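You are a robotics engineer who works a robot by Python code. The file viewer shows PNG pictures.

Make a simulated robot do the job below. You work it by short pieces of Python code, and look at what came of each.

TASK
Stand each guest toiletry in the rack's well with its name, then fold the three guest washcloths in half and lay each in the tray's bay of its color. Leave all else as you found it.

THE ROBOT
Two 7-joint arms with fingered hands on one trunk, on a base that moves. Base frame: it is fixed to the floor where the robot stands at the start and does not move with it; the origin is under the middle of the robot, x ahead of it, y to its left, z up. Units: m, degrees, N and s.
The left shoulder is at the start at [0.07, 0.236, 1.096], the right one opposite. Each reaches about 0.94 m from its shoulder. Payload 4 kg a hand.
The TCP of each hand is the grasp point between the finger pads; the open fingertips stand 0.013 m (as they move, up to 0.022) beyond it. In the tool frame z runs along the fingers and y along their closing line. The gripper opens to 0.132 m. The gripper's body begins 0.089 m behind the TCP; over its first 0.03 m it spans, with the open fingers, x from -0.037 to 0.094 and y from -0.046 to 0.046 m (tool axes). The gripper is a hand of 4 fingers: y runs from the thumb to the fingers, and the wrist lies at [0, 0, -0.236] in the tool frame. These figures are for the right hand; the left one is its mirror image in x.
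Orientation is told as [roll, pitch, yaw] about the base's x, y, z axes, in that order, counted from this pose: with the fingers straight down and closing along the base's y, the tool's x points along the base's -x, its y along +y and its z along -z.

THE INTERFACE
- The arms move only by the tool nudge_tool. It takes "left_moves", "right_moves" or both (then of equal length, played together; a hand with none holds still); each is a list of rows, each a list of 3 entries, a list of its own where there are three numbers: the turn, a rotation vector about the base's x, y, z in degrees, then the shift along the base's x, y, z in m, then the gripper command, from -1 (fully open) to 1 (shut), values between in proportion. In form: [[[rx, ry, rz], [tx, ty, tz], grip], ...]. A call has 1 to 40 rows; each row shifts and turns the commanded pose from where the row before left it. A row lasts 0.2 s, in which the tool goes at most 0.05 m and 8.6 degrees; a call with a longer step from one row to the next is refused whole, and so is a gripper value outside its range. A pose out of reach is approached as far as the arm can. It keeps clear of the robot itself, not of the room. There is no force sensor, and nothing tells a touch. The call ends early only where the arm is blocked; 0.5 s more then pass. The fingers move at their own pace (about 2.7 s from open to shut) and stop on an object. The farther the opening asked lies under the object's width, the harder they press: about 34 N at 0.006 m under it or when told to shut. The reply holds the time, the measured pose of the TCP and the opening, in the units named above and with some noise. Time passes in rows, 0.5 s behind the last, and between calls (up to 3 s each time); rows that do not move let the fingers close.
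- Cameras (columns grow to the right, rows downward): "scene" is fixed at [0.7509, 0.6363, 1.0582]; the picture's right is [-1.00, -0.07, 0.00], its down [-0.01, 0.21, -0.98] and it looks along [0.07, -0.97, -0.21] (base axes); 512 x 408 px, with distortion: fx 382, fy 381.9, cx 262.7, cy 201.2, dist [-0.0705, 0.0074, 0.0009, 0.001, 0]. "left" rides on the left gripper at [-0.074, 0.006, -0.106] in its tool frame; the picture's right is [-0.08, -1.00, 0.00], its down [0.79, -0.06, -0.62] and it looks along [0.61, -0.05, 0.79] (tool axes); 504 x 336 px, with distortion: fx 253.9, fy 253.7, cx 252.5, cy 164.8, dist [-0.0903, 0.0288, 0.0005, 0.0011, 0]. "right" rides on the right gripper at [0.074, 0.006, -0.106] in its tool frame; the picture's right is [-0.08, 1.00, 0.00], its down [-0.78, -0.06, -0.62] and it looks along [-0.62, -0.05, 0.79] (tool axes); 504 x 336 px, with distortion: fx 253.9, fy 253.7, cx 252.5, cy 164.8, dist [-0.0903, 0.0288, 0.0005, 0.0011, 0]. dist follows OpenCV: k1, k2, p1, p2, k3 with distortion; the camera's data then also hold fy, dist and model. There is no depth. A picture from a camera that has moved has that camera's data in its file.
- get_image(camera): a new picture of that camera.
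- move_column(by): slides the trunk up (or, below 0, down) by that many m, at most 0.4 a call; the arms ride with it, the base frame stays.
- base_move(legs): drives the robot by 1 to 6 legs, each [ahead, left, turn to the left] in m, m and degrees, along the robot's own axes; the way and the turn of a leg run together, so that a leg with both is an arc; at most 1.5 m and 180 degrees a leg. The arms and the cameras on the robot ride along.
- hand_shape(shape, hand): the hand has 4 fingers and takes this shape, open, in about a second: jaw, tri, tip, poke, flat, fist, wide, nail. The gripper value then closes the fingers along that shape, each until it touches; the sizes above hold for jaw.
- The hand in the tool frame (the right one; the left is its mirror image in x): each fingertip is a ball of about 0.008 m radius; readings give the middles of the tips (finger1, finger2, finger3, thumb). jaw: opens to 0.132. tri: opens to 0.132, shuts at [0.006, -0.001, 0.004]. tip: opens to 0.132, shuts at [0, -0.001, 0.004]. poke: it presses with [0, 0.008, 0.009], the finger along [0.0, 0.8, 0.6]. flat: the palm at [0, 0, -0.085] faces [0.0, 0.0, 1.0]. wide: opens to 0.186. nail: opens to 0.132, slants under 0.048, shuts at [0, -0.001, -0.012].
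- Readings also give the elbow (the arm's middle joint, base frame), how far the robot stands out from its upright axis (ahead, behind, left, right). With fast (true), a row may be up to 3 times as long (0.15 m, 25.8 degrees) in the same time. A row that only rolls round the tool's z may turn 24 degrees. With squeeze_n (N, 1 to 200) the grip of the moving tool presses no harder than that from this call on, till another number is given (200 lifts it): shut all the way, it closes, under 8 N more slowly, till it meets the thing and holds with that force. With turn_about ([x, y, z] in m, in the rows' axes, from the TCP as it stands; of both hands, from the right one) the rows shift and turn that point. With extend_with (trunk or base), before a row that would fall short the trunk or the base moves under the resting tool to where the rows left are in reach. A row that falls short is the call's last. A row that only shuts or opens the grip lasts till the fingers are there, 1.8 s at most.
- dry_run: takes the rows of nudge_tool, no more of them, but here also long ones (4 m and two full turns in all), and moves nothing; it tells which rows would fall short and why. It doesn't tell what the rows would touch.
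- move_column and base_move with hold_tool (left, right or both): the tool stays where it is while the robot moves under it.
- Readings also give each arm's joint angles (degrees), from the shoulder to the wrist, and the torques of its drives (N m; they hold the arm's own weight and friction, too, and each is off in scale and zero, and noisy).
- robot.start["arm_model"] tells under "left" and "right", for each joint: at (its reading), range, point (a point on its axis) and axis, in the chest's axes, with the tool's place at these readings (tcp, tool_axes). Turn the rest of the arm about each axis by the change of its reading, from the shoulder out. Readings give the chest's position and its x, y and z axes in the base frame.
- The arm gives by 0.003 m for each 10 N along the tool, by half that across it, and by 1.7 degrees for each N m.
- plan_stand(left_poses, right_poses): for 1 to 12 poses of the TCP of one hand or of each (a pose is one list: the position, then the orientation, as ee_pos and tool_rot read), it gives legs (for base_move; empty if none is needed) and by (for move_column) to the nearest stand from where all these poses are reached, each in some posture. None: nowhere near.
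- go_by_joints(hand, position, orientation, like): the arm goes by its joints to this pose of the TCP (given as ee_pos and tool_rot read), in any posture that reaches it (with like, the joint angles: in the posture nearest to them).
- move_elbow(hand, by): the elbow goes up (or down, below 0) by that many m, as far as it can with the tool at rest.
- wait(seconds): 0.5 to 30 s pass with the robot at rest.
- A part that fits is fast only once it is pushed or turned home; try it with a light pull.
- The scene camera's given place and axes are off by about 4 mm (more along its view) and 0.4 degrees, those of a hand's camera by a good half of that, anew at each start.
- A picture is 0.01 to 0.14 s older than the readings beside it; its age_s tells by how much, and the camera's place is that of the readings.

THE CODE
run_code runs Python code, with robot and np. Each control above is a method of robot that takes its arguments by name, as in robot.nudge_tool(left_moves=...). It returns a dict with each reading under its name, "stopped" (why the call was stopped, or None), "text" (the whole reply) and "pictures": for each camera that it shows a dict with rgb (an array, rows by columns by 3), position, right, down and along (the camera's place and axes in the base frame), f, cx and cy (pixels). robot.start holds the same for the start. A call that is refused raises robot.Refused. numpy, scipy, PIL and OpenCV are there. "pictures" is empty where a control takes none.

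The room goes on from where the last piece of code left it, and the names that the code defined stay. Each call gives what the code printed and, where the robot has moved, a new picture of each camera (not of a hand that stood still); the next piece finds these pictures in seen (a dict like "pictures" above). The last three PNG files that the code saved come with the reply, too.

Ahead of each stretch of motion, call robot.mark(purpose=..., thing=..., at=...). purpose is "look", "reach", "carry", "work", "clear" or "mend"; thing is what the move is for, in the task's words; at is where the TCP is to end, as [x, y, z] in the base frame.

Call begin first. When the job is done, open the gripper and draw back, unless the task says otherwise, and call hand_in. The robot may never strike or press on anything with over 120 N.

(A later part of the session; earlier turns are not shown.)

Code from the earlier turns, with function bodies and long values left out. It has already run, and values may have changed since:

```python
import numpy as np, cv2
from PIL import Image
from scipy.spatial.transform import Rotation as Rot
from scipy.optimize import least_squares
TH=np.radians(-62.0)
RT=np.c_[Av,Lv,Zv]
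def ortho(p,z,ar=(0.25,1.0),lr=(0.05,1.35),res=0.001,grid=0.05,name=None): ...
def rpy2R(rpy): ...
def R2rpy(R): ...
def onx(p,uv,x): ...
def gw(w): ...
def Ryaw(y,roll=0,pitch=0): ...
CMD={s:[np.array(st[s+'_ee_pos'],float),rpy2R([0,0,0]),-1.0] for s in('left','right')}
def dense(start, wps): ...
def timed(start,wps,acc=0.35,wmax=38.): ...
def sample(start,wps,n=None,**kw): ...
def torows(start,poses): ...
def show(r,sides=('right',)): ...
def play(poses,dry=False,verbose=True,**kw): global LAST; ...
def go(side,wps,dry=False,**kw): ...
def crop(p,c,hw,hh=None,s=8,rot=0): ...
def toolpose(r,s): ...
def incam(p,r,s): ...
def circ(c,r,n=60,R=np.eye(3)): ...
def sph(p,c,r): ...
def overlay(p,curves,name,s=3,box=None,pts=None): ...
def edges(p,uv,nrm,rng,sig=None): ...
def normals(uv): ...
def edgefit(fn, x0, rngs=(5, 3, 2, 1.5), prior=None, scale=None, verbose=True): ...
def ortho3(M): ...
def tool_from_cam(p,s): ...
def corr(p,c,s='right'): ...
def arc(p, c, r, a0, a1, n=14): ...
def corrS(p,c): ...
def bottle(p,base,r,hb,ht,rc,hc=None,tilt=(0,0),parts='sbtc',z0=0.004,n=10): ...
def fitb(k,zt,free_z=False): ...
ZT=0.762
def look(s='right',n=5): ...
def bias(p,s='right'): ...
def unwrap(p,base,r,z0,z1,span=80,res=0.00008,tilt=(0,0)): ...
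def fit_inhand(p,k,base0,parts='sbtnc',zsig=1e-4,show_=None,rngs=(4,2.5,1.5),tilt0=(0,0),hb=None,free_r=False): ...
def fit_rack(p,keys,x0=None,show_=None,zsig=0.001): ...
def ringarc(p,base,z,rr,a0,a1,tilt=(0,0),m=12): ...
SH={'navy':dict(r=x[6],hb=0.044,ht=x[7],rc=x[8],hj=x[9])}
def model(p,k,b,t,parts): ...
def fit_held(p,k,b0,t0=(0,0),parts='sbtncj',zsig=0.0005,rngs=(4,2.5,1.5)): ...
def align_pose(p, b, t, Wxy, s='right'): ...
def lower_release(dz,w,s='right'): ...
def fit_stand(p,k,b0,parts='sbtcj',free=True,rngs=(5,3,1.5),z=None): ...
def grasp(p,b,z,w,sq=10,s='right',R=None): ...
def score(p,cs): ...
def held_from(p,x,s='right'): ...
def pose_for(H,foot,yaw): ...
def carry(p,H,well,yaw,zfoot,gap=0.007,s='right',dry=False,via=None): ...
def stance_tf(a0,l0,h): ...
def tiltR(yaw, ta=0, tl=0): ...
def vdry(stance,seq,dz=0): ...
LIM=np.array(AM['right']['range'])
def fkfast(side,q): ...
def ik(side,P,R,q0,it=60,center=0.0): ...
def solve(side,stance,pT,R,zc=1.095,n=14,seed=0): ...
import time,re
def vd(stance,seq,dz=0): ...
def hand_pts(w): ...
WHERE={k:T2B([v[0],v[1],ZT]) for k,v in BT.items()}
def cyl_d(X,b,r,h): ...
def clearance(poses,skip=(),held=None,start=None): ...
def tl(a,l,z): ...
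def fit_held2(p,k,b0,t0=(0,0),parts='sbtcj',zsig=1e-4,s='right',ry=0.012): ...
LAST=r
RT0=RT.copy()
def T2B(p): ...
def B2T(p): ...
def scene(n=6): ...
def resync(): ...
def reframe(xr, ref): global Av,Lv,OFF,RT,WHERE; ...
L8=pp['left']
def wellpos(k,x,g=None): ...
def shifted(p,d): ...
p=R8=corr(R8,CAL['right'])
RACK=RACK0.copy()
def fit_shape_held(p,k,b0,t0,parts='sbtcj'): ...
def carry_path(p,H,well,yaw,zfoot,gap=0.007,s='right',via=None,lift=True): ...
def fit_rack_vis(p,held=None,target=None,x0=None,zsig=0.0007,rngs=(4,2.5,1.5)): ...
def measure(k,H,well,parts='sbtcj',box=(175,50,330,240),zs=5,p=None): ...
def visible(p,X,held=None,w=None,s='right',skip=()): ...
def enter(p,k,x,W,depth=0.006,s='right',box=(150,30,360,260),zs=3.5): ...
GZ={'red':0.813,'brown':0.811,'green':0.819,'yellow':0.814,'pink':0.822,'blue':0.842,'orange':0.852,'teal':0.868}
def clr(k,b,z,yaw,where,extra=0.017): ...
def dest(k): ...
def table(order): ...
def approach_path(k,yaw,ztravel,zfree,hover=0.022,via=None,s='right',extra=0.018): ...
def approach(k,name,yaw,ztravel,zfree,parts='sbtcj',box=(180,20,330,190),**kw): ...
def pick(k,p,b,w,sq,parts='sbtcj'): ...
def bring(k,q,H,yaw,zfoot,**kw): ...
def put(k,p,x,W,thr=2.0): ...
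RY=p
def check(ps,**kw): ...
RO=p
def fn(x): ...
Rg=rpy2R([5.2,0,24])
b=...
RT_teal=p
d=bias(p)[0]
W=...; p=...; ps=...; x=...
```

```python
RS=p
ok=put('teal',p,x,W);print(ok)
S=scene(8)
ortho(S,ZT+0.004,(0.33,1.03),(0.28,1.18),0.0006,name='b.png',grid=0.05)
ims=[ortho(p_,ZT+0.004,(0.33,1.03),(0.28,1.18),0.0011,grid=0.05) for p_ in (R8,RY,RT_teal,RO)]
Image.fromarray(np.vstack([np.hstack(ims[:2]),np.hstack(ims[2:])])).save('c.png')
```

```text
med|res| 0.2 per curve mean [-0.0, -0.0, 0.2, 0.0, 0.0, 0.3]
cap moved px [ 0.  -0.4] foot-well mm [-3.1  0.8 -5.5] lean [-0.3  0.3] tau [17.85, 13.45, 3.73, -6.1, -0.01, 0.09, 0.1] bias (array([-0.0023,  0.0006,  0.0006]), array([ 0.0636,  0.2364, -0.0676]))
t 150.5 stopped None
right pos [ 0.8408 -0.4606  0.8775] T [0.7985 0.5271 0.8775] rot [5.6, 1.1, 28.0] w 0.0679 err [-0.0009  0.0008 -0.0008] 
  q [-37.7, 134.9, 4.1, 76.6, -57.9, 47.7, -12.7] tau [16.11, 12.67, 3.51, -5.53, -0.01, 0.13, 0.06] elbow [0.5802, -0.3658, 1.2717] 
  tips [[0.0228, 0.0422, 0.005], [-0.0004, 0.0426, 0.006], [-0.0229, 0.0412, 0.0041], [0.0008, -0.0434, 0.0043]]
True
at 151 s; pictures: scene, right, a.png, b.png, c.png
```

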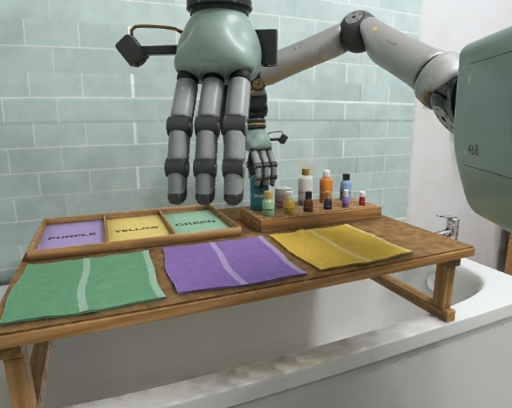

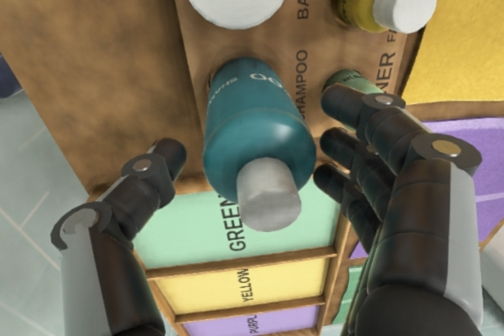

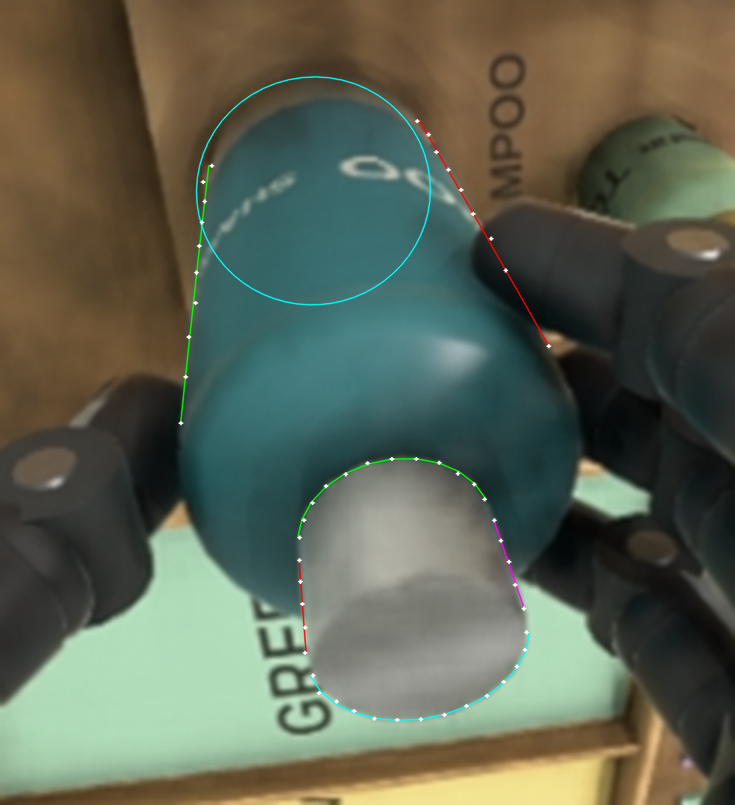

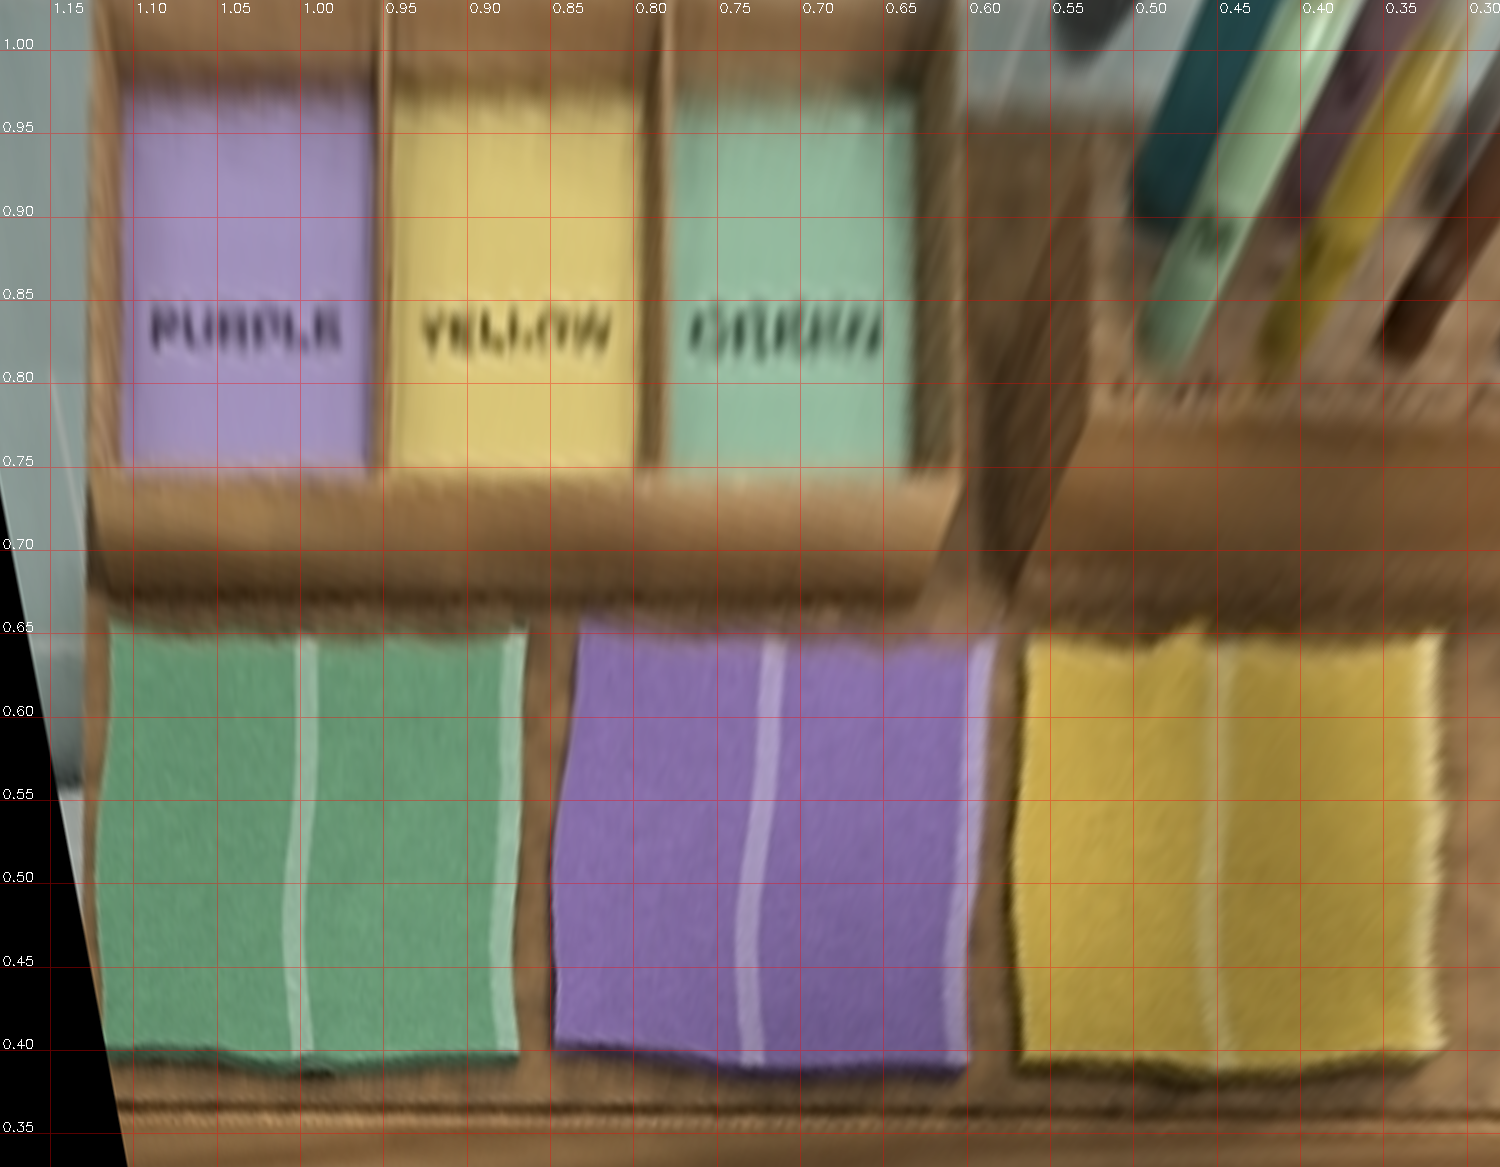

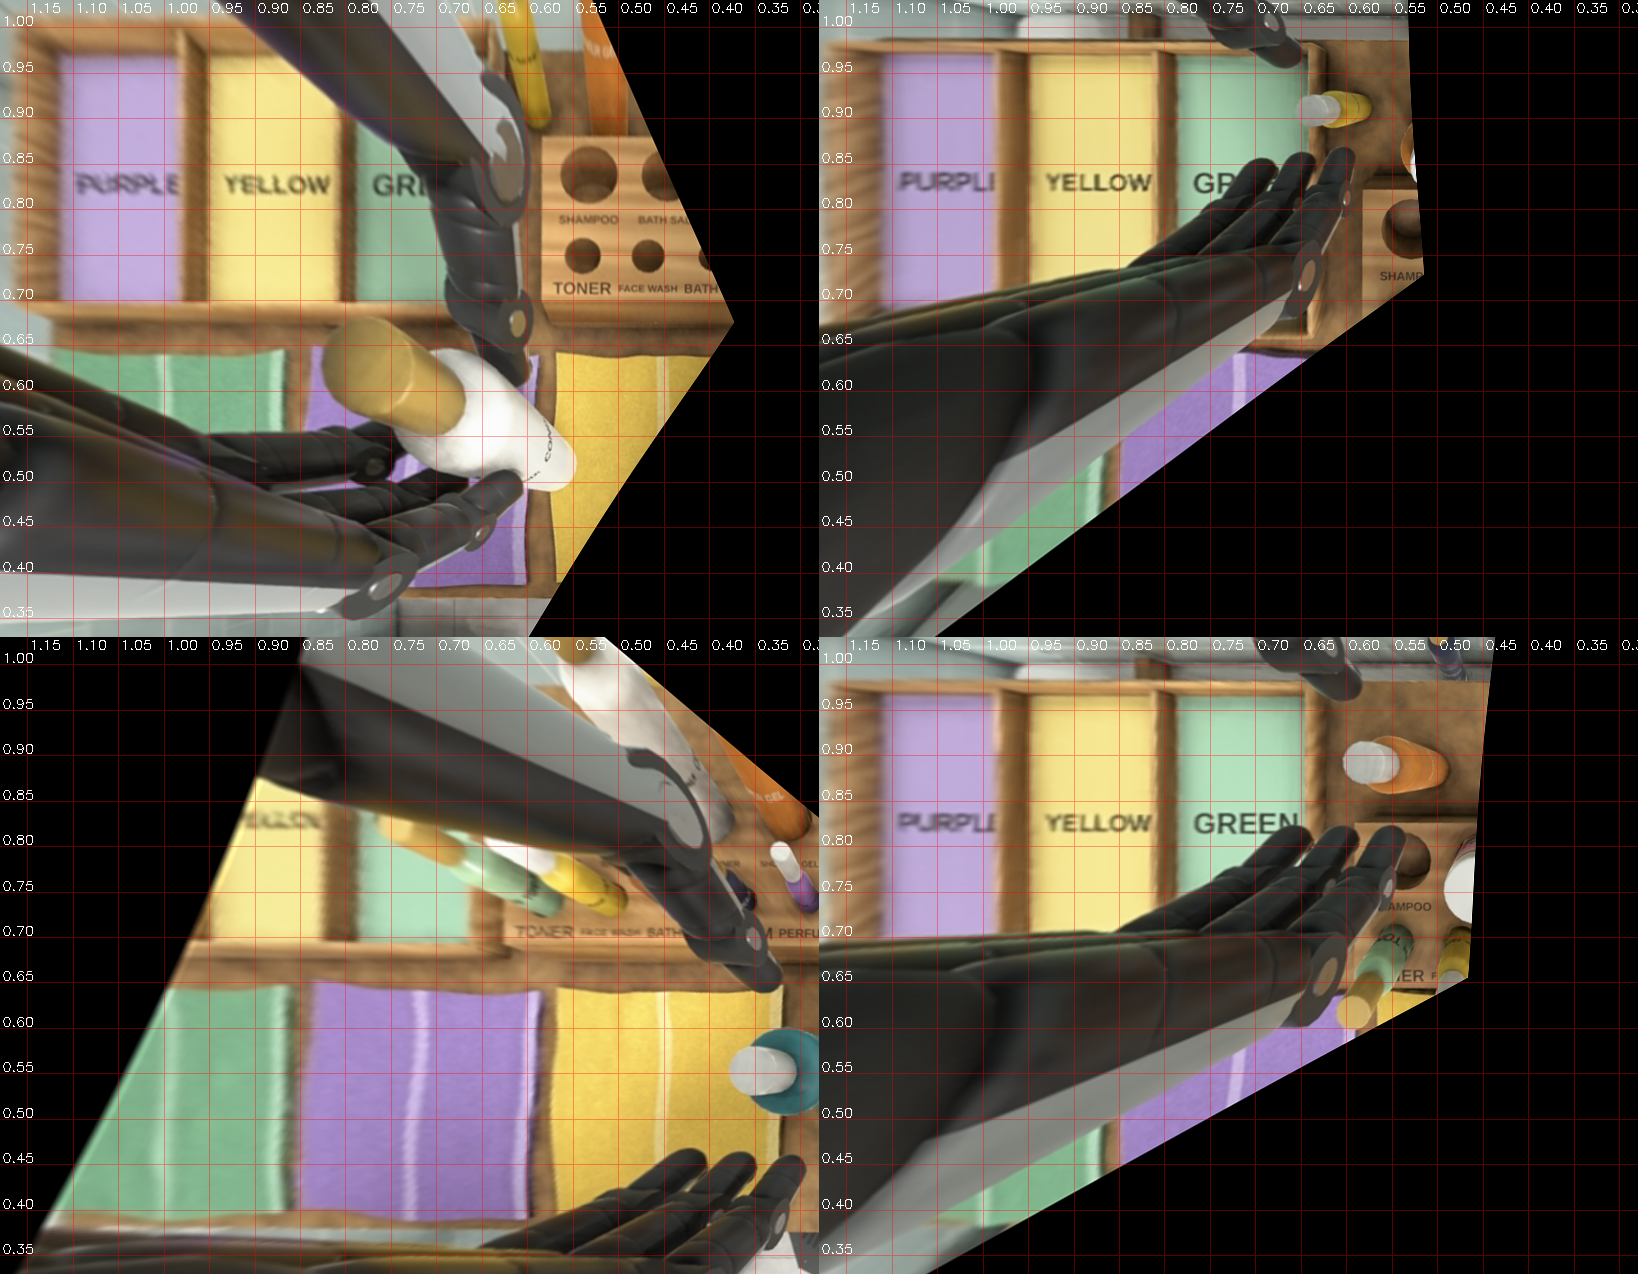

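```python
ims=[ortho(L8,z,(-0.6,0.55),(0.0,1.2),0.0015,grid=0.1) for z in (0.0,0.2,0.44)]
Image.fromarray(np.hstack(ims[:2])).save('a.png')
# toilet lid: second view
ims2=[ortho(p_,0.44,(-0.6,0.55),(0.0,1.2),0.0015,grid=0.1) for p_ in (RT_teal,)]
Image.fromarray(np.hstack([ims[2],ims2[0]])).save('b.png')
# tray edges
def seg(a,b,n=20): return T2B(np.linspace(a,b,n))
def tray_curves(x):
    a0,a1,l0,pitch,wd,zf,zr=x; cs={}
    for i in range(3):
        lo=l0+i*pitch;hi=lo+wd
        cs['fl%d'%i]=seg([a0+0.02,hi,zf],[a1-0.02,hi,zf]);cs['fr%d'%i]=seg([a0+0.02,lo,zf],[a1-0.02,lo,zf]);cs['ff%d'%i]=seg([a1,lo+0.04,zf],[a1,hi-0.01,zf]);cs['fn%d'%i]=seg([a0,lo+0.04,zf],[a0,hi-0.01,zf])
        cs['rr%d'%i]=seg([a0+0.02,lo,zr],[a1-0.02,lo,zr]);cs['rl%d'%i]=seg([a0+0.02,hi,zr],[a1-0.02,hi,zr]);cs['rn%d'%i]=seg([a0,lo+0.04,zr],[a0,hi-0.01,zr])
    return cs
use=[(R8,['fl1','fl2','rr1','rr2','ff1','ff2','rn1','rn2']),(RO,['ff0','ff1','ff2','fl1','fl2','rr1','rr2']),(RY,['ff1','ff2','fl1','fl2','rr1','rr2']),(RS,['fn1','fn2','fl1','fl2','rr2','rr1']),(S0s:=None,[])][:4]+[(S,['ff0','ff1','ff2','fr0','fr1','rl0','rl1','fl2','rn0','rn1','rn2'])]
fn=lambda x:[(p_,tray_curves(x)[k],1) for p_,ks in use for k in ks]
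TR,_=edgefit(fn,[0.687,0.966,0.637,0.161,0.151,0.767,0.782],rngs=(4,2.5,1.5));print(TR)
overlay(R8,list(tray_curves(TR).values()),'c.png',7,(130,180,350,336));
```

```text
med|res| 0.27 per curve mean [0.1, 0.8, -1.0, 0.2, -0.1, -0.2, 0.9, 1.5, 0.2, -0.0, -0.3, -0.6, 0.1, -0.1, -0.6, None, 1.4, -0.7, 0.1, 0.2, -0.5, 0.3, -0.3, -0.2, 0.6, -0.1, 0.5, 0.2, 0.1, -0.1, 0.1, 1.4, 0.1, -1.3, 0.1, 0.3, -0.2, -0.5]
[0.6897 0.9648 0.634  0.1573 0.1578 0.7668 0.7822]
at 151 s; pictures: a.png, b.png, c.png
```

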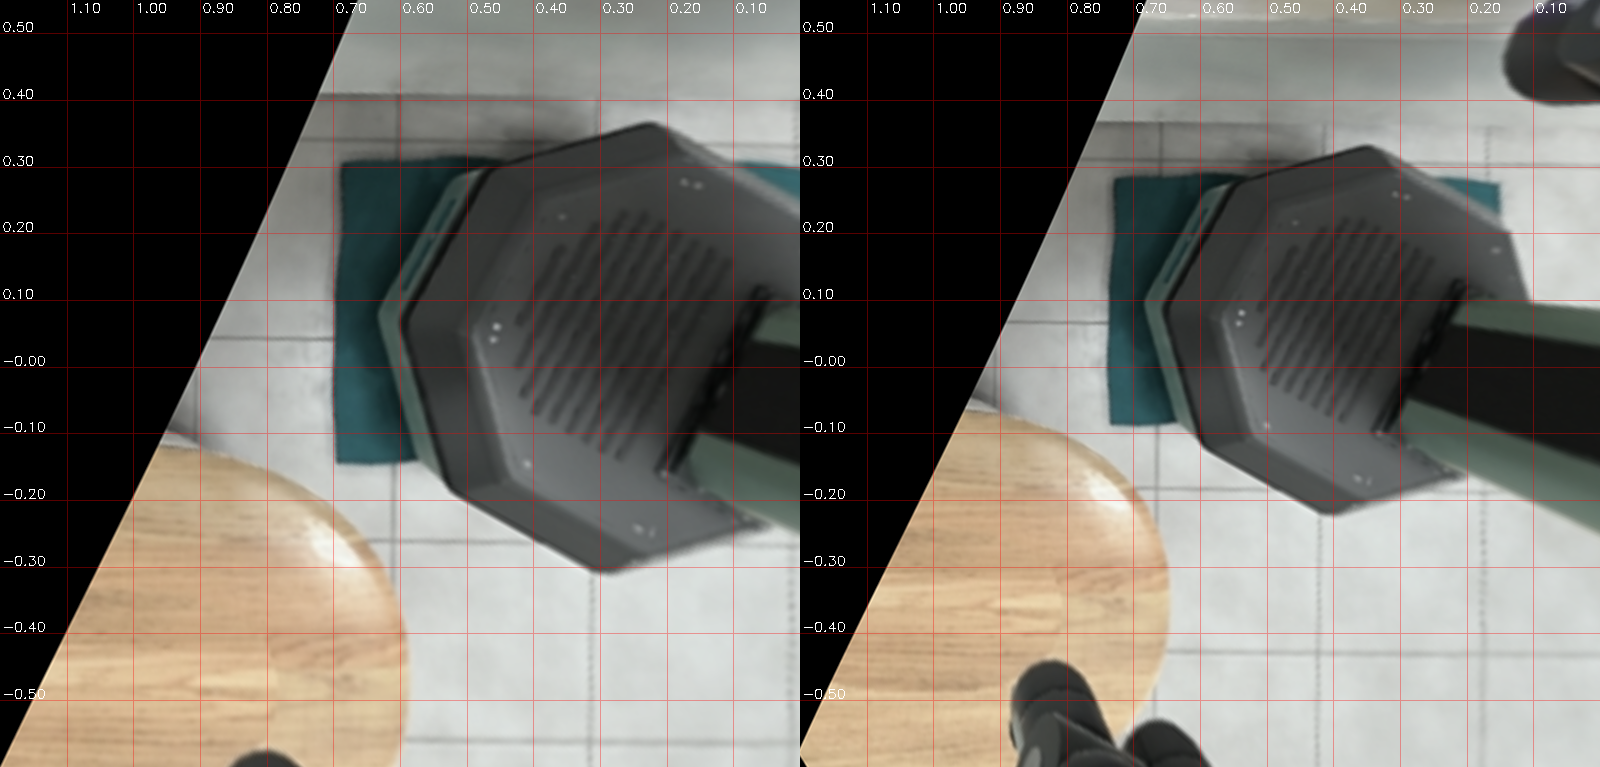

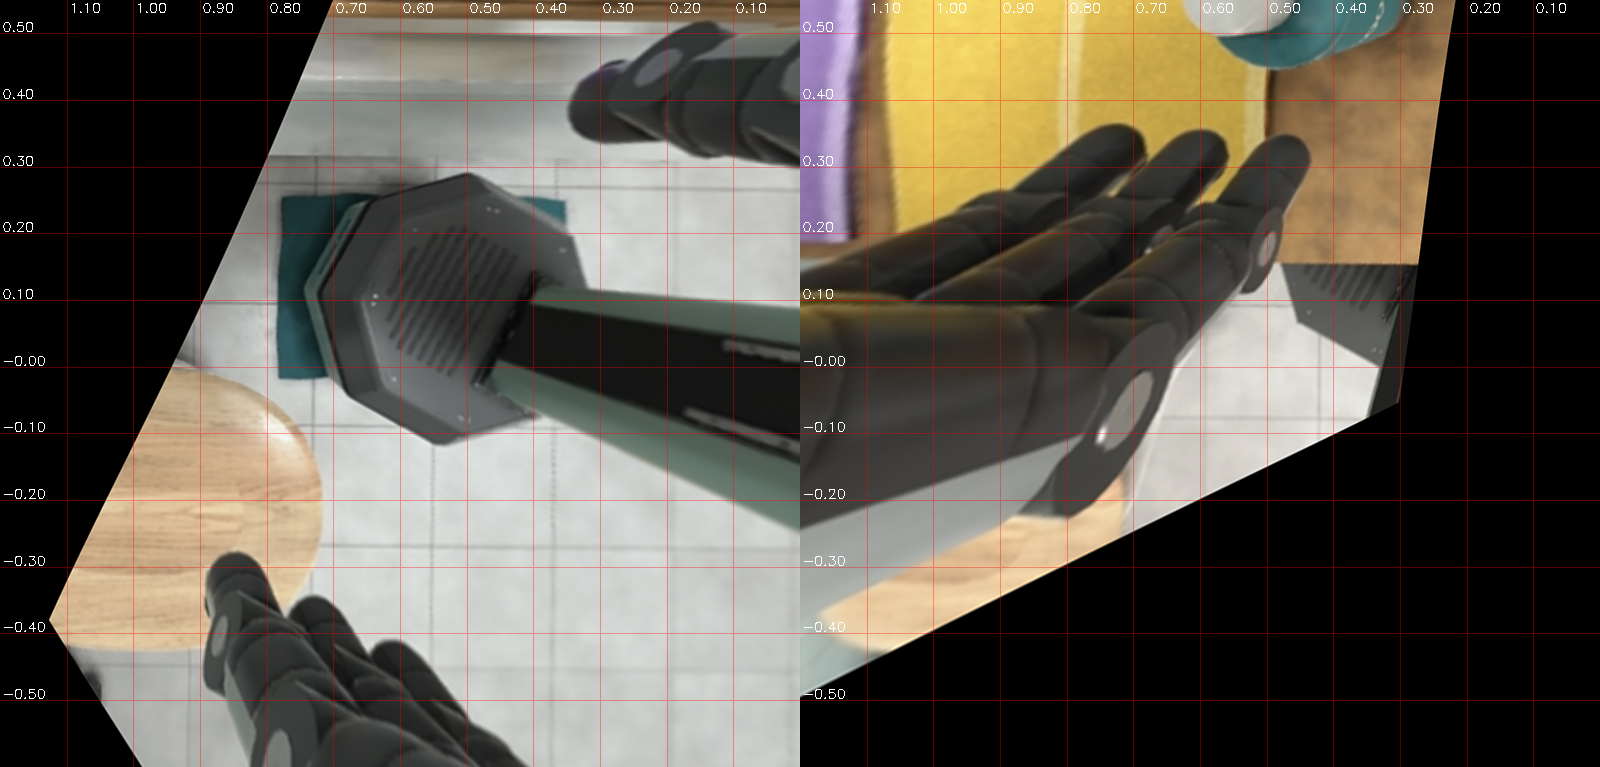

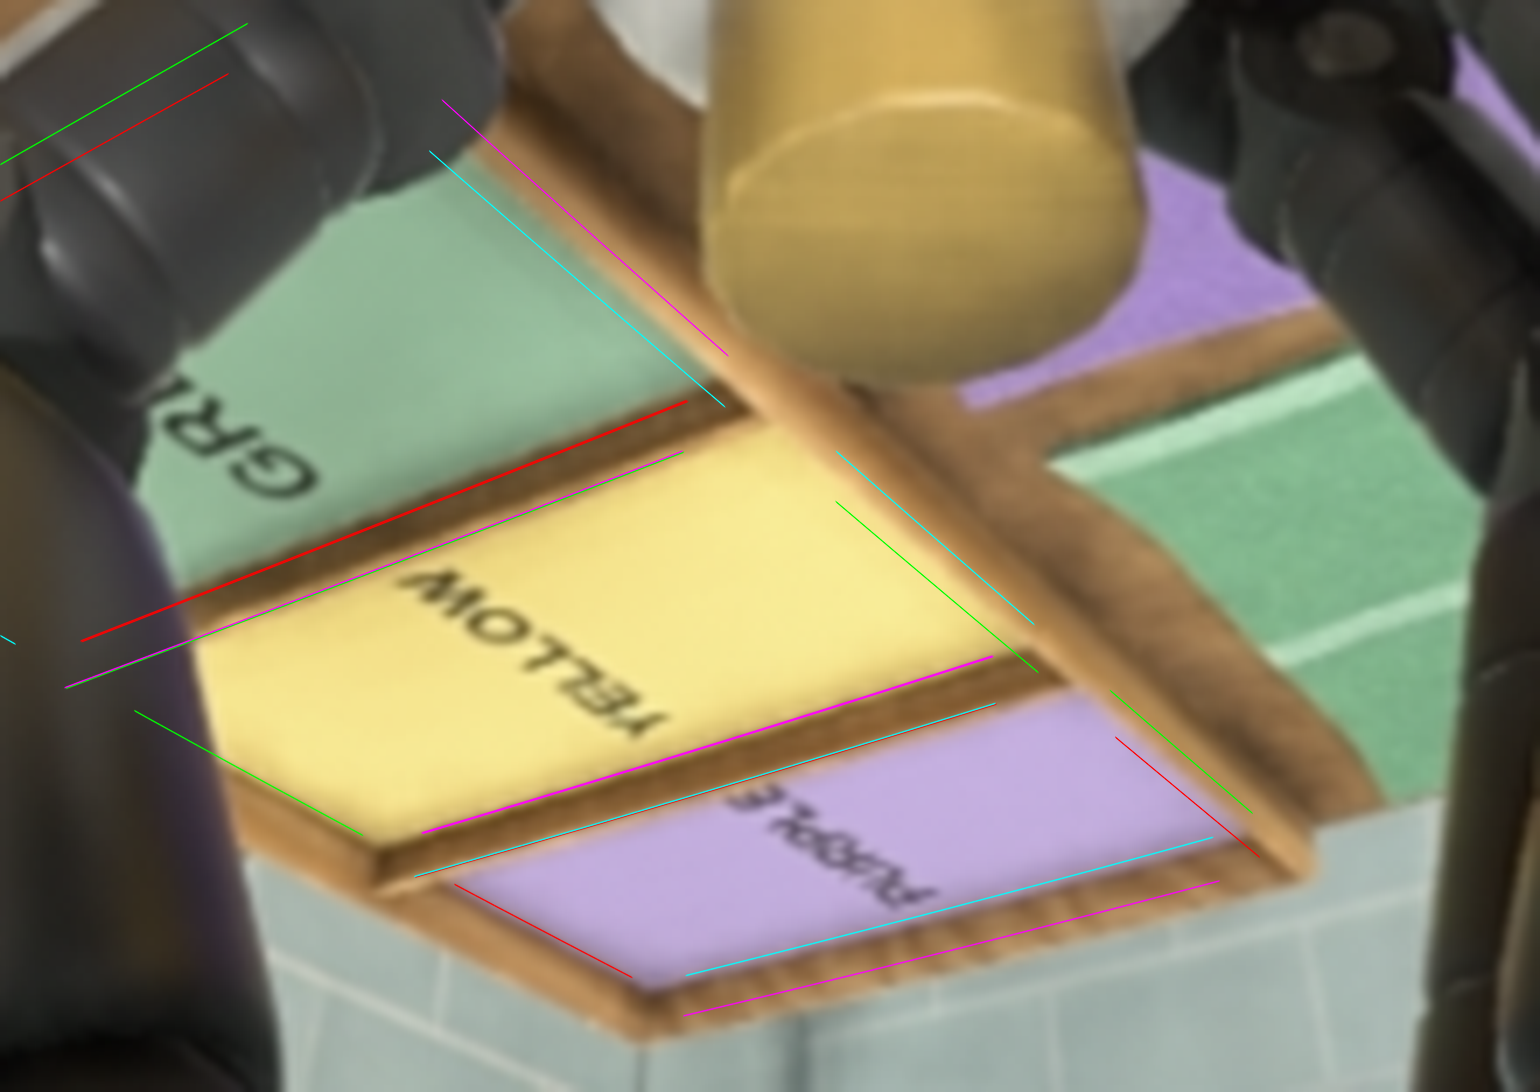

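```python
def rob(stance,pT,R,zc=1.095):
    a0,l0,h=stance; hd=np.radians(-62+h); Rz=Rot.from_rotvec([0,0,hd]).as_matrix()
    return Rz.T@(RT0@(np.array(pT)-[a0,l0,0]))-[0.004,0,zc], Rz.T@R
def shoulderT(stance,side):
    a0,l0,h=stance;h=np.radians(h);s=0.236 if side=='left' else -0.236
    return np.array([a0+0.07*np.cos(h)-s*np.sin(h),l0+0.07*np.sin(h)+s*np.cos(h)])
def autotilt(stance,side,pT,zc=1.095,reach=0.675,tmin=(0,0)):
    sh=np.r_[shoulderT(stance,side),zc]; d=np.array(pT[:2])-sh[:2]; d/=np.linalg.norm(d)
    for th in np.arange(0,70,1.0):
        w=np.array(pT)+0.236*np.r_[-d*np.sin(np.radians(th)),np.cos(np.radians(th))]
        if np.linalg.norm(w-sh)<=reach: break
    t=np.tan(np.radians(th))*d
    return np.degrees(np.arctan(t))
def track(side,stance,seq,q0,zc=1.095):
    q=np.array(q0,float);out=[]
    for pT,R in seq:
        P,Rr=rob(stance,pT,R,zc); q,e,pts=ik(side,P,Rr,q,it=70,center=0.1); out.append((q.copy(),e,pts+[0,0,zc]))
    return out
qR0=[140,30,-120,100,-70,40,0];qL0=[140,30,-120,100,-70,40,25]
def report(stance,keys,zc=1.095):
    print('stance',stance,zc)
    res={}
    for side,q0 in(('right',qR0),('left',qL0)):
        seq=[];tl_=[]
        for nm,a,l,z in keys:
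            pT=[a+(0.09 if side=='right' else -0.09),l,z]; t=autotilt(stance,side,pT,zc); tl_.append(t); seq.append((pT,tiltR(118,*t)))
        res[side]=(track(side,stance,seq,q0,zc),tl_)
    for i,k in enumerate(keys):
        (qr,er,pr),(ql,el,pl)=res['right'][0][i],res['left'][0][i]
        f=lambda p:np.vstack([np.linspace(p[j],p[j+1],6) for j in(2,3,4,5)])
        dm=np.linalg.norm(f(pr)[:,None]-f(pl)[None],axis=2).min()
        print(' %-8s R'%k[0],qr.round().astype(int),'e%.3f'%er,res['right'][1][i].round(),'| L',ql.round().astype(int),'e%.3f'%el,res['left'][1][i].round(),'gap %.2f'%dm)
report((0.10,0.37,45),[('ypick',0.515,0.452,0.777),('ylift',0.515,0.452,0.93)])
K=[('ylift',0.515,0.63,0.93),('ystart',0.825,0.93,0.90),('yend',0.825,0.82,0.79),('ppick',0.515,0.725,0.777),('plift',0.515,0.725,0.93),('pstart',0.825,1.09,0.90),('pend',0.825,0.98,0.79),('gpick',0.515,1.0,0.777),('glift',0.515,1.0,0.93),('gstart',0.825,0.77,0.90),('gend',0.825,0.66,0.79)]
report((0.10,0.55,45),K);report((0.10,0.55,53),K)
print(robot.plan_stand(right_poses=[list(T2B([0.91,1.09,0.8]))+[0,0,118]])['text'],robot.plan_stand(left_poses=[list(T2B([0.73,1.09,0.8]))+[0,0,118]])['text'])
```

```text
stance (0.1, 0.37, 45) 1.095
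 ypick    R [ 113   61 -120  126  -76    4  -72] e0.000 [0. 0.] | L [ 110  -21 -104  102  -66   14   79] e0.000 [ 0. -0.] gap 0.18
 ylift    R [ 144   56 -128  126  -81   28  -72] e0.000 [0. 0.] | L [134 -15 -96 103 -60  37  82] e0.000 [ 0. -0.] gap 0.16
stance (0.1, 0.55, 45) 1.095
 ylift    R [ 144   56 -128  126  -81   28  -72] e0.000 [0. 0.] | L [135 -16 -96 103 -59  37  82] e0.000 [ 0. -0.] gap 0.16
 ystart   R [ 102   10 -127   21  -60   27 -112] e0.000 [21. 18.] | L [ 112  -23 -133   40  -44   36   38] e0.007 [24.  5.] gap 0.15
 yend     R [  95   14 -143   22  -58   44 -112] e0.000 [9. 6.] | L [ 88 -23 -92  37 -65  -7  13] e0.019 [22.  2.] gap 0.15
 ppick    R [ 110   44 -118  113  -72    8  -68] e0.000 [0. 0.] | L [ 110   -9 -108  106  -64   13   70] e0.000 [ 0. -0.] gap 0.18
 plift    R [ 135   41 -124  114  -75   29  -69] e0.000 [0. 0.] | L [ 132   -4 -102  107  -61   35   71] e0.000 [ 0. -0.] gap 0.16
 pstart   R [  88   19 -106   44  -13  -18 -113] e0.000 [60. 63.] | L [  99  -11 -109   29  -52    8    3] e0.000 [36. 17.] gap 0.19
 pend     R [  87   19 -101   35  -45   -6 -117] e0.000 [31. 29.] | L [  91  -20 -111   24  -54    9    8] e0.000 [28.  9.] gap 0.17
 gpick    R [  99   -8 -126   38  -72   35  -86] e0.000 [0. 0.] | L [ 107   18 -117   92  -68   15   29] e0.000 [0. 0.] gap 0.14
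 glift    R [ 118  -12 -143   43  -67   61  -81] e0.000 [0. 0.] | L [ 128   15 -121   92  -69   36   29] e0.000 [0. 0.] gap 0.12
 gstart   R [ 109   18 -147   29  -71   52 -121] e0.023 [3. 2.] | L [ 105  -23 -100   45  -73   16   27] e0.073 [20.  0.] gap 0.16
 gend     R [ 100   31 -135   32  -75   38 -132] e0.000 [0. 0.] | L [ 82 -23 -87  52 -70 -14  24] e0.089 [23. -3.] gap 0.23
stance (0.1, 0.55, 53) 1.095
 ylift    R [ 163   65 -145  132  -84   28  -72] e0.000 [0. 0.] | L [137 -22 -94  98 -58  39  77] e0.000 [ 0. -0.] gap 0.16
 ystart   R [ 104   16 -145   21  -59   44 -107] e0.000 [15. 12.] | L [ 102  -23 -102   39  -56    6   15] e0.015 [32.  8.] gap 0.17
 yend     R [  93   21 -147   15  -67   53 -120] e0.008 [3. 2.] | L [ 77 -23 -76  44 -62 -27  -1] e0.043 [30.  3.] gap 0.18
 ppick    R [  77    6 -147    2  -84   64 -128] e0.220 [0. 0.] | L [ 109  -17 -106  100  -66   15   64] e0.000 [ 0. -0.] gap 0.10
 plift    R [  90    8 -147    2  -84   66 -128] e0.290 [0. 0.] | L [ 133  -12 -100  101  -61   37   66] e0.000 [ 0. -0.] gap 0.11
 pstart   R [  91    7  -89    2  -41   -1 -133] e0.014 [40. 42.] | L [  95  -12 -102   37  -40   -7    0] e0.000 [48. 26.] gap 0.20
 pend     R [  87   13  -90    2  -58    0 -138] e0.001 [23. 20.] | L [ 82 -20 -89  32 -46 -15  -9] e0.000 [39. 13.] gap 0.20
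 gpick    R [  86  -15 -147    2  -84   57 -106] e0.029 [0. 0.] | L [ 106    6 -116   83  -68   19   24] e0.000 [0. 0.] gap 0.10
 glift    R [  97  -14 -147    2  -84   62 -107] e0.093 [0. 0.] | L [ 126    4 -120   83  -68   39   24] e0.000 [0. 0.] gap 0.11
 gstart   R [ 105   24 -147   17  -84   54 -138] e0.031 [0. 0.] | L [ 106  -23 -102   55  -61   11   31] e0.087 [27.  1.] gap 0.18
 gend     R [ 104   50 -126   47  -78   24 -131] e0.000 [0. 0.] | L [ 83 -23 -97  62 -58 -10  27] e0.124 [31. -4.] gap 0.30
legs: None
by: None legs: [[0.15, 0.075, 0.0], [0.0, 0.0, -90.0]]
by: 0.0
at 151 s; pictures: scene
```

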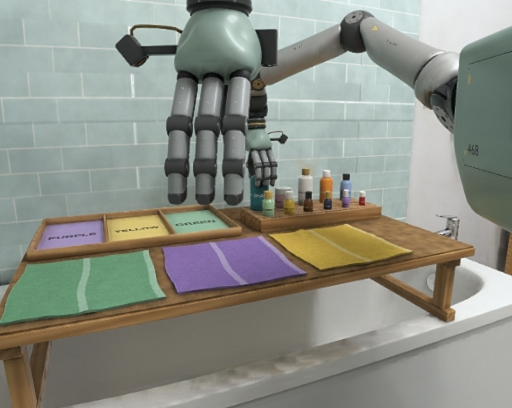

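```python
def softik(side,stance,pT,q0,zc=1.095,Rdes=None,mar=4):
    P,Rr=rob(stance,pT,RT0@RT.T@(Ryaw(118) if Rdes is None else Rdes),zc); lo=LIM[:,0]+mar;hi=LIM[:,1]-mar;lo[3]=16
    q0=np.clip(q0,lo+0.1,hi-0.1)
    def f(q):
        p,r_,_,_=fkfast(side,q); return np.r_[(p-P)*300,Rot.from_matrix(r_@Rr.T).as_rotvec(),(q-q0)*0.0004]
    s=least_squares(f,q0,bounds=(lo,hi),x_scale=30,max_nfev=60); p,r_,pts,_=fkfast(side,s.x)
    hd=np.radians(-62+stance[2]); z=RT0.T@Rot.from_rotvec([0,0,hd]).apply(r_[:,2])
    return s.x,np.linalg.norm(p-P),np.degrees(np.arctan2(z[:2],-z[2])),np.degrees(np.arccos(-z[2])),pts
def scan(keys,l0s,hs,a0=0.10,zc=1.095,far='right',half=0.09):
    for l0 in l0s:
        row=[]
        for h in hs:
            c=[]
            for side in('right','left'):
                m=0
                for a,l,z in keys:
                    q,e,t,th,_=softik(side,(a0,l0,h),[a+(half if side==far else -half),l,z],np.array([100,10,-105,40,-50,20,-100 if side=='right' else 20.]),zc); m=max(m,th if e<0.003 else 99)
                c.append(m)
            row.append('%2d/%2d'%tuple(c))
        print('  l0 %.2f'%l0,'  '.join(row))
hs=[10,20,30,35,40,45,50]
print('h      ',hs)
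print('yellow bay');scan([(0.825,0.93,0.90),(0.825,0.82,0.79)],[0.45,0.5,0.55,0.6],hs)
print('purple bay');scan([(0.825,1.085,0.90),(0.825,0.98,0.79)],[0.55,0.6,0.65],hs)
print('green bay');scan([(0.825,0.77,0.90),(0.825,0.66,0.79)],[0.35,0.45,0.55,0.6],hs)
```

```text
h       [10, 20, 30, 35, 40, 45, 50]
yellow bay
  l0 0.45 99/ 3  99/ 9  61/16  51/20  44/25  38/30  34/37
  l0 0.50 99/ 0  67/ 6  46/13  40/18  35/23  30/28  27/35
  l0 0.55 77/ 0  52/ 5  37/12  32/16  28/22  24/28  21/36
  l0 0.60 56/ 0  40/ 4  30/12  25/17  22/24  19/31  16/39
purple bay
  l0 0.55 99/ 6  99/12  99/19  77/23  59/27  50/33  44/39
  l0 0.60 99/ 3  99/10  64/17  52/20  45/25  39/30  35/37
  l0 0.65 99/ 1  69/ 7  47/13  41/18  36/22  31/28  27/34
green bay
  l0 0.35 99/ 0  63/ 6  44/12  38/17  33/21  29/27  25/34
  l0 0.45 54/ 0  39/ 3  28/12  24/18  21/24  17/31  14/39
  l0 0.55 36/ 0  26/ 6  19/18  15/25  12/32   9/40   6/50
  l0 0.60 28/ 0  21/10  15/23  11/30   8/38   5/47   3/58
at 151 s; pictures: none, as the robot has not moved
```

```python
bx,by,bh=LAST['robot x, y, heading'];print(bx,by,bh,B2T([bx,by,0]))
def stand_of(r):
    x,y,h=bx,by,bh
    if r.get('legs') is None: return None
    for a_,l_,t_ in r['legs']:
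        c,s=np.cos(np.radians(h)),np.sin(np.radians(h)); x+=c*a_-s*l_;y+=s*a_+c*l_;h+=t_
    return np.r_[B2T([x,y,0])[:2],h+62].round(3)
for a_,l_ in [(0.91,0.85),(0.91,0.92),(0.91,1.0),(0.85,1.05),(0.8,1.1),(0.7,1.2),(0.6,1.25),(0.5,1.3),(0.5,1.4),(0.3,1.45),(0.99,0.5),(1.03,0.5)]:
    r=robot.plan_stand(right_poses=[list(T2B([a_,l_,0.82]))+[0,0,60]]);print(a_,l_,stand_of(r))
```

```text
0.3436 0.1124 -0.8 [0.0592 0.357  0.    ]
0.91 0.85 [ 0.066  0.525 91.2  ]
0.91 0.92 None
0.91 1.0 None
0.85 1.05 None
0.8 1.1 None
0.7 1.2 None
0.6 1.25 [  0.066   0.525 121.2  ]
0.5 1.3 [  0.066   0.525 121.2  ]
0.5 1.4 None
0.3 1.45 None
0.99 0.5 [ 0.095  0.423 76.2  ]
1.03 0.5 None
at 151 s; pictures: scene
```

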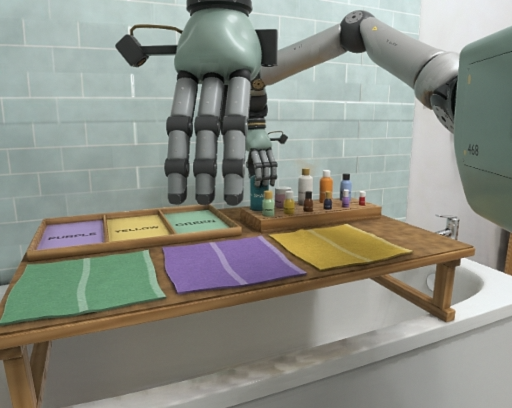

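```python
ST1=(0.11,0.37,42)
def cur_stance():
    x,y,h=LAST['robot x, y, heading']; t=B2T([x,y,0]); return (t[0],t[1],h+62-np.degrees(np.arctan2(RT[1,0],RT[0,0])-TH))
def robot2base(P,R):
    x,y,h=LAST['robot x, y, heading']; Rz=Rot.from_rotvec([0,0,np.radians(h)]).as_matrix(); return np.array([x,y,0])+Rz@P,Rz@R
print(cur_stance())
Pr,Rr=rob(ST1,[0.60,0.445,0.95],Ryaw(118)); qB,e,_=ik('right',Pr,Rr,[140,55,-125,122,-78,30,-72],it=80,center=0.1);print(qB,e)
Pg,Rg=robot2base(Pr+[0.004,0,1.095],Rr);print(Pg,B2T(Pg),R2rpy(Rg))
p0=CMD['right'][0]
for tgt in ([0.70,0.56,0.99],[0.66,0.56,0.98],[0.66,0.52,0.98]):
    ps=sample(CMD['right'],[dict(p=[p0[0],p0[1],0.935],v=0.12,b=0.0),dict(p=[p0[0],p0[1],0.96],b=0.02),dict(p=tl(*tgt),R=Ryaw(50),g=gw(0.044))]);check(ps)
Pa,Ra=rob(cur_stance(),[0.66,0.56,0.98],Ryaw(50)); qA,e,_=ik('right',Pa,Ra,LAST['right_joint angles'],it=80);print(qA,e)
for t in np.linspace(0,1,11):
    p_,r_,pts,_=fkfast('right',qA*(1-t)+qB*t); Pw,Rw=robot2base(p_+[0.004,0,1.095],r_); print(round(t,1),B2T(Pw).round(3),R2rpy(Rw).round(),B2T(robot2base(pts[3]+[0,0,1.095],r_)[0]).round(2))
```

```text
(np.float64(0.05915525610516847), np.float64(0.3570219673282789), np.float64(61.20409659763475))
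[ 145.1795   51.5654 -126.0309  126.3095  -79.5767   31.5547  -70.9684] 2.6902258624248276e-16
[ 0.7541 -0.1655  0.95  ] [0.4972 0.589  0.95  ] [  0.    0.  137.2]
9 rows {'teal': (0.0016, 1)} every row is in reach
9 rows {'teal': (0.0016, 1)} every row is in reach
9 rows {'teal': (0.0016, 1)} every row is in reach
[-15.4054 139.5805  10.4529 105.2954 -63.1891  42.1881 -13.2655] 9.793188351948841e-09
0.0 [0.66 0.56 0.98] [-0. -0. 50.] [0.54 0.28 1.35]
0.1 [0.687 0.496 0.984] [ 0. -7. 45.] [0.54 0.2  1.32]
0.2 [0.685 0.462 0.96 ] [  3. -16.  44.] [0.55 0.14 1.27]
0.3 [0.66  0.463 0.927] [  6. -24.  48.] [0.56 0.11 1.21]
0.4 [0.619 0.494 0.9  ] [  8. -32.  56.] [0.58 0.11 1.16]
0.5 [0.57  0.537 0.889] [  5. -38.  69.] [0.6  0.14 1.12]
0.6 [0.519 0.575 0.891] [ -1. -40.  87.] [0.62 0.18 1.1 ]
0.7 [0.478 0.6   0.9  ] [ -7. -35. 106.] [0.64 0.23 1.11]
0.8 [0.457 0.609 0.91 ] [ -9. -26. 121.] [0.64 0.28 1.15]
0.9 [0.463 0.605 0.924] [ -6. -13. 131.] [0.62 0.3  1.21]
1.0 [0.497 0.589 0.95 ] [  0.  -0. 137.] [0.59 0.31 1.28]
at 151 s; pictures: scene
```

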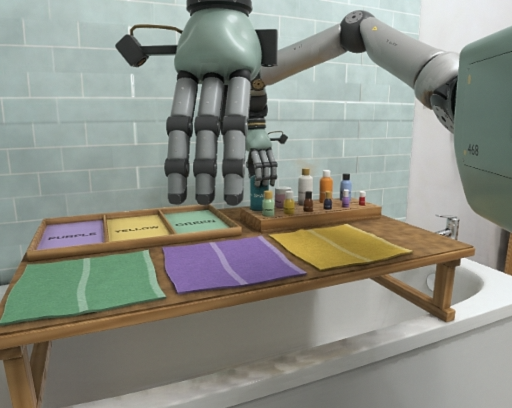

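```python
Pr,Rr=rob(ST1,[0.62,0.47,1.0],Ryaw(118)); qB,e,_=ik('right',Pr,Rr,qB,it=80,center=0.1);print(qB,e)
Pg,Rg=robot2base(Pr+[0.004,0,1.095],Rr);print(Pg,B2T(Pg),R2rpy(Rg))
tgt=[0.67,0.56,1.02]
ps=sample(CMD['right'],[dict(p=[p0[0],p0[1],0.935],v=0.12,b=0.0),dict(p=[p0[0],p0[1],0.97],b=0.025),dict(p=tl(*tgt),R=Ryaw(55),g=gw(0.044))]);check(ps)
Pa,Ra=rob(cur_stance(),tgt,Ryaw(55)); qA,e,_=ik('right',Pa,Ra,LAST['right_joint angles'],it=80);print(qA,e)
sw=[]
for t in np.linspace(0,1,21):
    p_,r_,pts,_=fkfast('right',qA*(1-t)+qB*t); Pw,Rw=robot2base(p_+[0.004,0,1.095],r_); sw.append([Pw,Rw,gw(0.044)])
print(min(s_[0][2] for s_ in sw),clearance(sw[1:],start=sw[0]))
hp=hand_pts(0.044);print('lowest hand point',min((s_[0]+hp[:,:3]@s_[1].T)[:,2].min()-0.02 for s_ in sw))
```

```text
[ 149.7428   44.2672 -128.9666  116.2553  -79.8702   38.6638  -76.9925] 2.1148069301736729e-16
[ 0.7857 -0.1607  1.    ] [0.5079 0.6192 1.    ] [  0.    0.  137.2]
10 rows {'teal': (0.0016, 1)} every row is in reach
[-13.6759 144.1683   8.2809 100.328  -64.1417  48.5898 -22.5892] 1.3163304216848375e-08
0.9096312444916431 {}
lowest hand point 0.8708750013096592
at 151 s; pictures: scene
```

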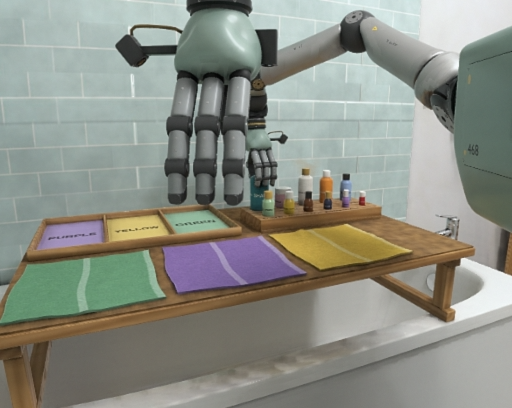

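```python
robot.mark(purpose='clear',thing='shampoo',at=list(tl(*tgt)))
r=play({'right':ps})
robot.mark(purpose='reach',thing='yellow washcloth',at=list(tl(0.605,0.445,0.777)))
try:
    r=robot.go_by_joints(hand='right',position=[float(v) for v in Pg],orientation=[float(v) for v in R2rpy(Rg)],like=[float(v) for v in qB]);LAST=r
    CMD['right'][0],CMD['right'][1]=Pg.copy(),Rg.copy();show(r);print(r['text'][:300])
except robot.Refused as e: print('refused',e)
```

```text
t 152.9 stopped None
right pos [ 0.8076 -0.3319  1.0188] T [0.6693 0.5582 1.0188] rot [0.0, 0.2, 54.8] w 0.0444 err [-0.002  -0.0002 -0.0012] 
  q [-13.4, 142.2, 10.8, 100.4, -68.2, 47.1, -23.8] tau [12.75, 10.9, 4.46, -5.91, 0.04, 0.08, 0.1] elbow [0.5014, -0.328, 1.3556] 
  tips [[0.0222, 0.0294, 0.0054], [0.0002, 0.0305, 0.0039], [-0.0231, 0.0303, 0.0052], [-0.0004, -0.0323, 0.0031]]
t 160.1 stopped None
right pos [ 0.7866 -0.1616  0.9994] T [0.509  0.6196 0.9994] rot [0.0, 0.0, 137.3] w 0.0445 err [ 0.0009 -0.0009 -0.0006] 
  q [152.8, 43.2, -132.2, 117.0, -77.3, 39.8, -76.5] tau [12.84, -4.45, 5.1, -5.04, 0.14, -0.07, 0.04] elbow [0.5447, -0.3429, 1.3255] 
  tips [[0.0222, 0.0294, 0.0054], [0.0002, 0.0305, 0.0039], [-0.0231, 0.0303, 0.0052], [-0.0004, -0.0323, 0.0031]]
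time_s: 160.1
left_ee_pos: [0.8164, 0.2676, 1.0032]
left_tool_rot: [0.1, 0.1, -0.8]
left_grip_width: 0.1316
left_shape: jaw
left_fingertips: [[-0.0222, 0.0736, 0.0057], [0.0008, 0.0744, 0.0055], [0.0225, 0.0744, 0.0046], [-0.0005, -0.0759, 0.0037]]
left_joint angles: [143.7, 29.4, -121.1, 110.6, -73
at 160 s; pictures: scene, right
```

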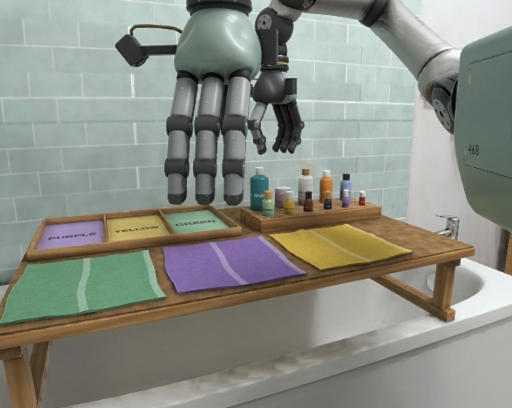

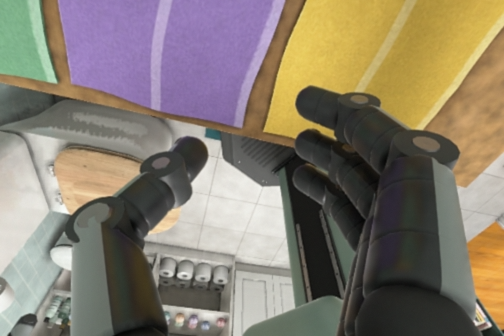

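```python
R9=look(n=6)
def vseq(keys):
    # keys: (stance, (pR,RR), (pL,RL))
    out={'right':[],'left':[]}
    for stn,r_,l_ in keys:
        for s,(pT,R) in(('right',r_),('left',l_)):
            P,Rr=rob(stn,pT,R); P,Rr=robot2base(P+[0.004,0,1.095],Rr); out[s].append([P,Rr,0.5])
    t=robot.dry_run(**{s+'_moves':torows(CMD[s],v) for s,v in out.items()})['text']
    return ' | '.join(re.sub(r' \(1 is at the shoulder\)|; with extend_with.*|would fall short','',l)[:260] for l in t.split('\n') if 'fingertips' not in l)
def key(stn,a,l,z,tr=(0,0),tl_=(0,0),half=0.09,yaw=118): return (stn,([a+half,l,z],tiltR(yaw,*tr)),([a-half,l,z],tiltR(yaw,*tl_)))
for stn,ks in (((0.11,0.56,40),[(0.825,0.935,0.90),(0.825,0.82,0.795)]),((0.11,0.575,48),[(0.825,1.085,0.90),(0.825,0.98,0.795)]),((0.11,0.56,32),[(0.825,0.775,0.90),(0.825,0.66,0.795)]),((0.11,0.56,40),[(0.825,0.775,0.90),(0.825,0.66,0.795),(0.825,1.085,0.90),(0.825,0.98,0.795),(0.515,1.0,0.777),(0.515,1.0,0.92)])):
    for a,l,z in ks:
        o=[softik(s,stn,[a+(0.09 if s=='right' else -0.09),l,z],np.array([100,10,-105,40,-50,20,-100 if s=='right' else 20.]),mar=3) for s in('right','left')]
        print(stn,(a,l,z),'R',o[0][2].round(),o[0][0].round(),'L',o[1][2].round(),o[1][0].round())
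first=(ST1,([0.615,0.455,0.93],Ryaw(118)),([0.33,0.62,0.95],Ryaw(50)))
ST2=(0.11,0.56,40)
K=[first,key(ST1,0.515,0.447,0.82),key(ST1,0.515,0.447,0.777),key(ST1,0.515,0.447,0.93),key(ST2,0.6,0.75,0.93,(5,5),(5,0)),key(ST2,0.72,0.86,0.93,(15,15),(12,0)),key(ST2,0.825,0.935,0.90,(22,21),(20,0)),key(ST2,0.825,0.82,0.795,(15,15),(22,-8))]
print(vseq(K))
```

```text
(0.11, 0.56, 40) (0.825, 0.935, 0.9) R [17. 20.] [ 101.    2. -144.   17.  -46.   46.  -98.] L [20.  0.] [ 105.  -20. -119.   26.  -65.   33.   16.]
(0.11, 0.56, 40) (0.825, 0.82, 0.795) R [11.  8.] [  94.    9. -132.   18.  -64.   36. -120.] L [20. -4.] [  94.  -20. -104.   38.  -63.   11.   22.]
(0.11, 0.575, 48) (0.825, 1.085, 0.9) R [26. 34.] [  97.    5. -144.   16.  -30.   35.  -83.] L [33.  8.] [ 100.  -19. -121.   19.  -49.   28.    9.]
(0.11, 0.575, 48) (0.825, 0.98, 0.795) R [16. 17.] [  92.    9. -144.   16.  -43.   41.  -96.] L [29.  3.] [ 89. -20. -99.  27. -56.   4.   2.]
(0.11, 0.56, 32) (0.825, 0.775, 0.9) R [12.  9.] [ 104.    2. -144.   20.  -63.   50. -117.] L [13. -4.] [ 109.  -18. -111.   40.  -72.   29.   32.]
(0.11, 0.56, 32) (0.825, 0.66, 0.795) R [5. 3.] [  97.   15. -133.   27.  -70.   38. -129.] L [ 17. -10.] [ 93. -20. -99.  47. -65.   7.  38.]
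(0.11, 0.56, 40) (0.825, 0.775, 0.9) R [8. 6.] [ 106.   13. -139.   23.  -74.   45. -125.] L [21. -8.] [ 109.  -20. -108.   47.  -60.   25.   36.]
(0.11, 0.56, 40) (0.825, 0.66, 0.795) R [1. 0.] [ 101.   26. -137.   36.  -71.   39. -128.] L [ 28. -17.] [ 86. -20. -92.  54. -57.  -4.  32.]
(0.11, 0.56, 40) (0.825, 1.085, 0.9) R [39. 47.] [  93.   -3. -144.   16.  -17.   21.  -77.] L [24.  7.] [ 102.  -15. -140.   18.  -49.   45.   17.]
(0.11, 0.56, 40) (0.825, 0.98, 0.795) R [22. 26.] [  90.    1. -144.   16.  -30.   35.  -87.] L [20.  2.] [  94.  -19. -123.   21.  -58.   28.   12.]
(0.11, 0.56, 40) (0.515, 1.0, 0.777) R [0. 1.] [  97.  -15. -122.   32.  -76.   32.  -91.] L [-0. -0.] [ 105.   27. -112.  100.  -73.   10.   32.]
(0.11, 0.56, 40) (0.515, 1.0, 0.92) R [1. 4.] [ 113.  -12. -124.   40.  -79.   43.  -89.] L [-0. -0.] [ 122.   26. -111.  100.  -80.   27.   31.]
every row is in reach
at 160 s; pictures: scene
```

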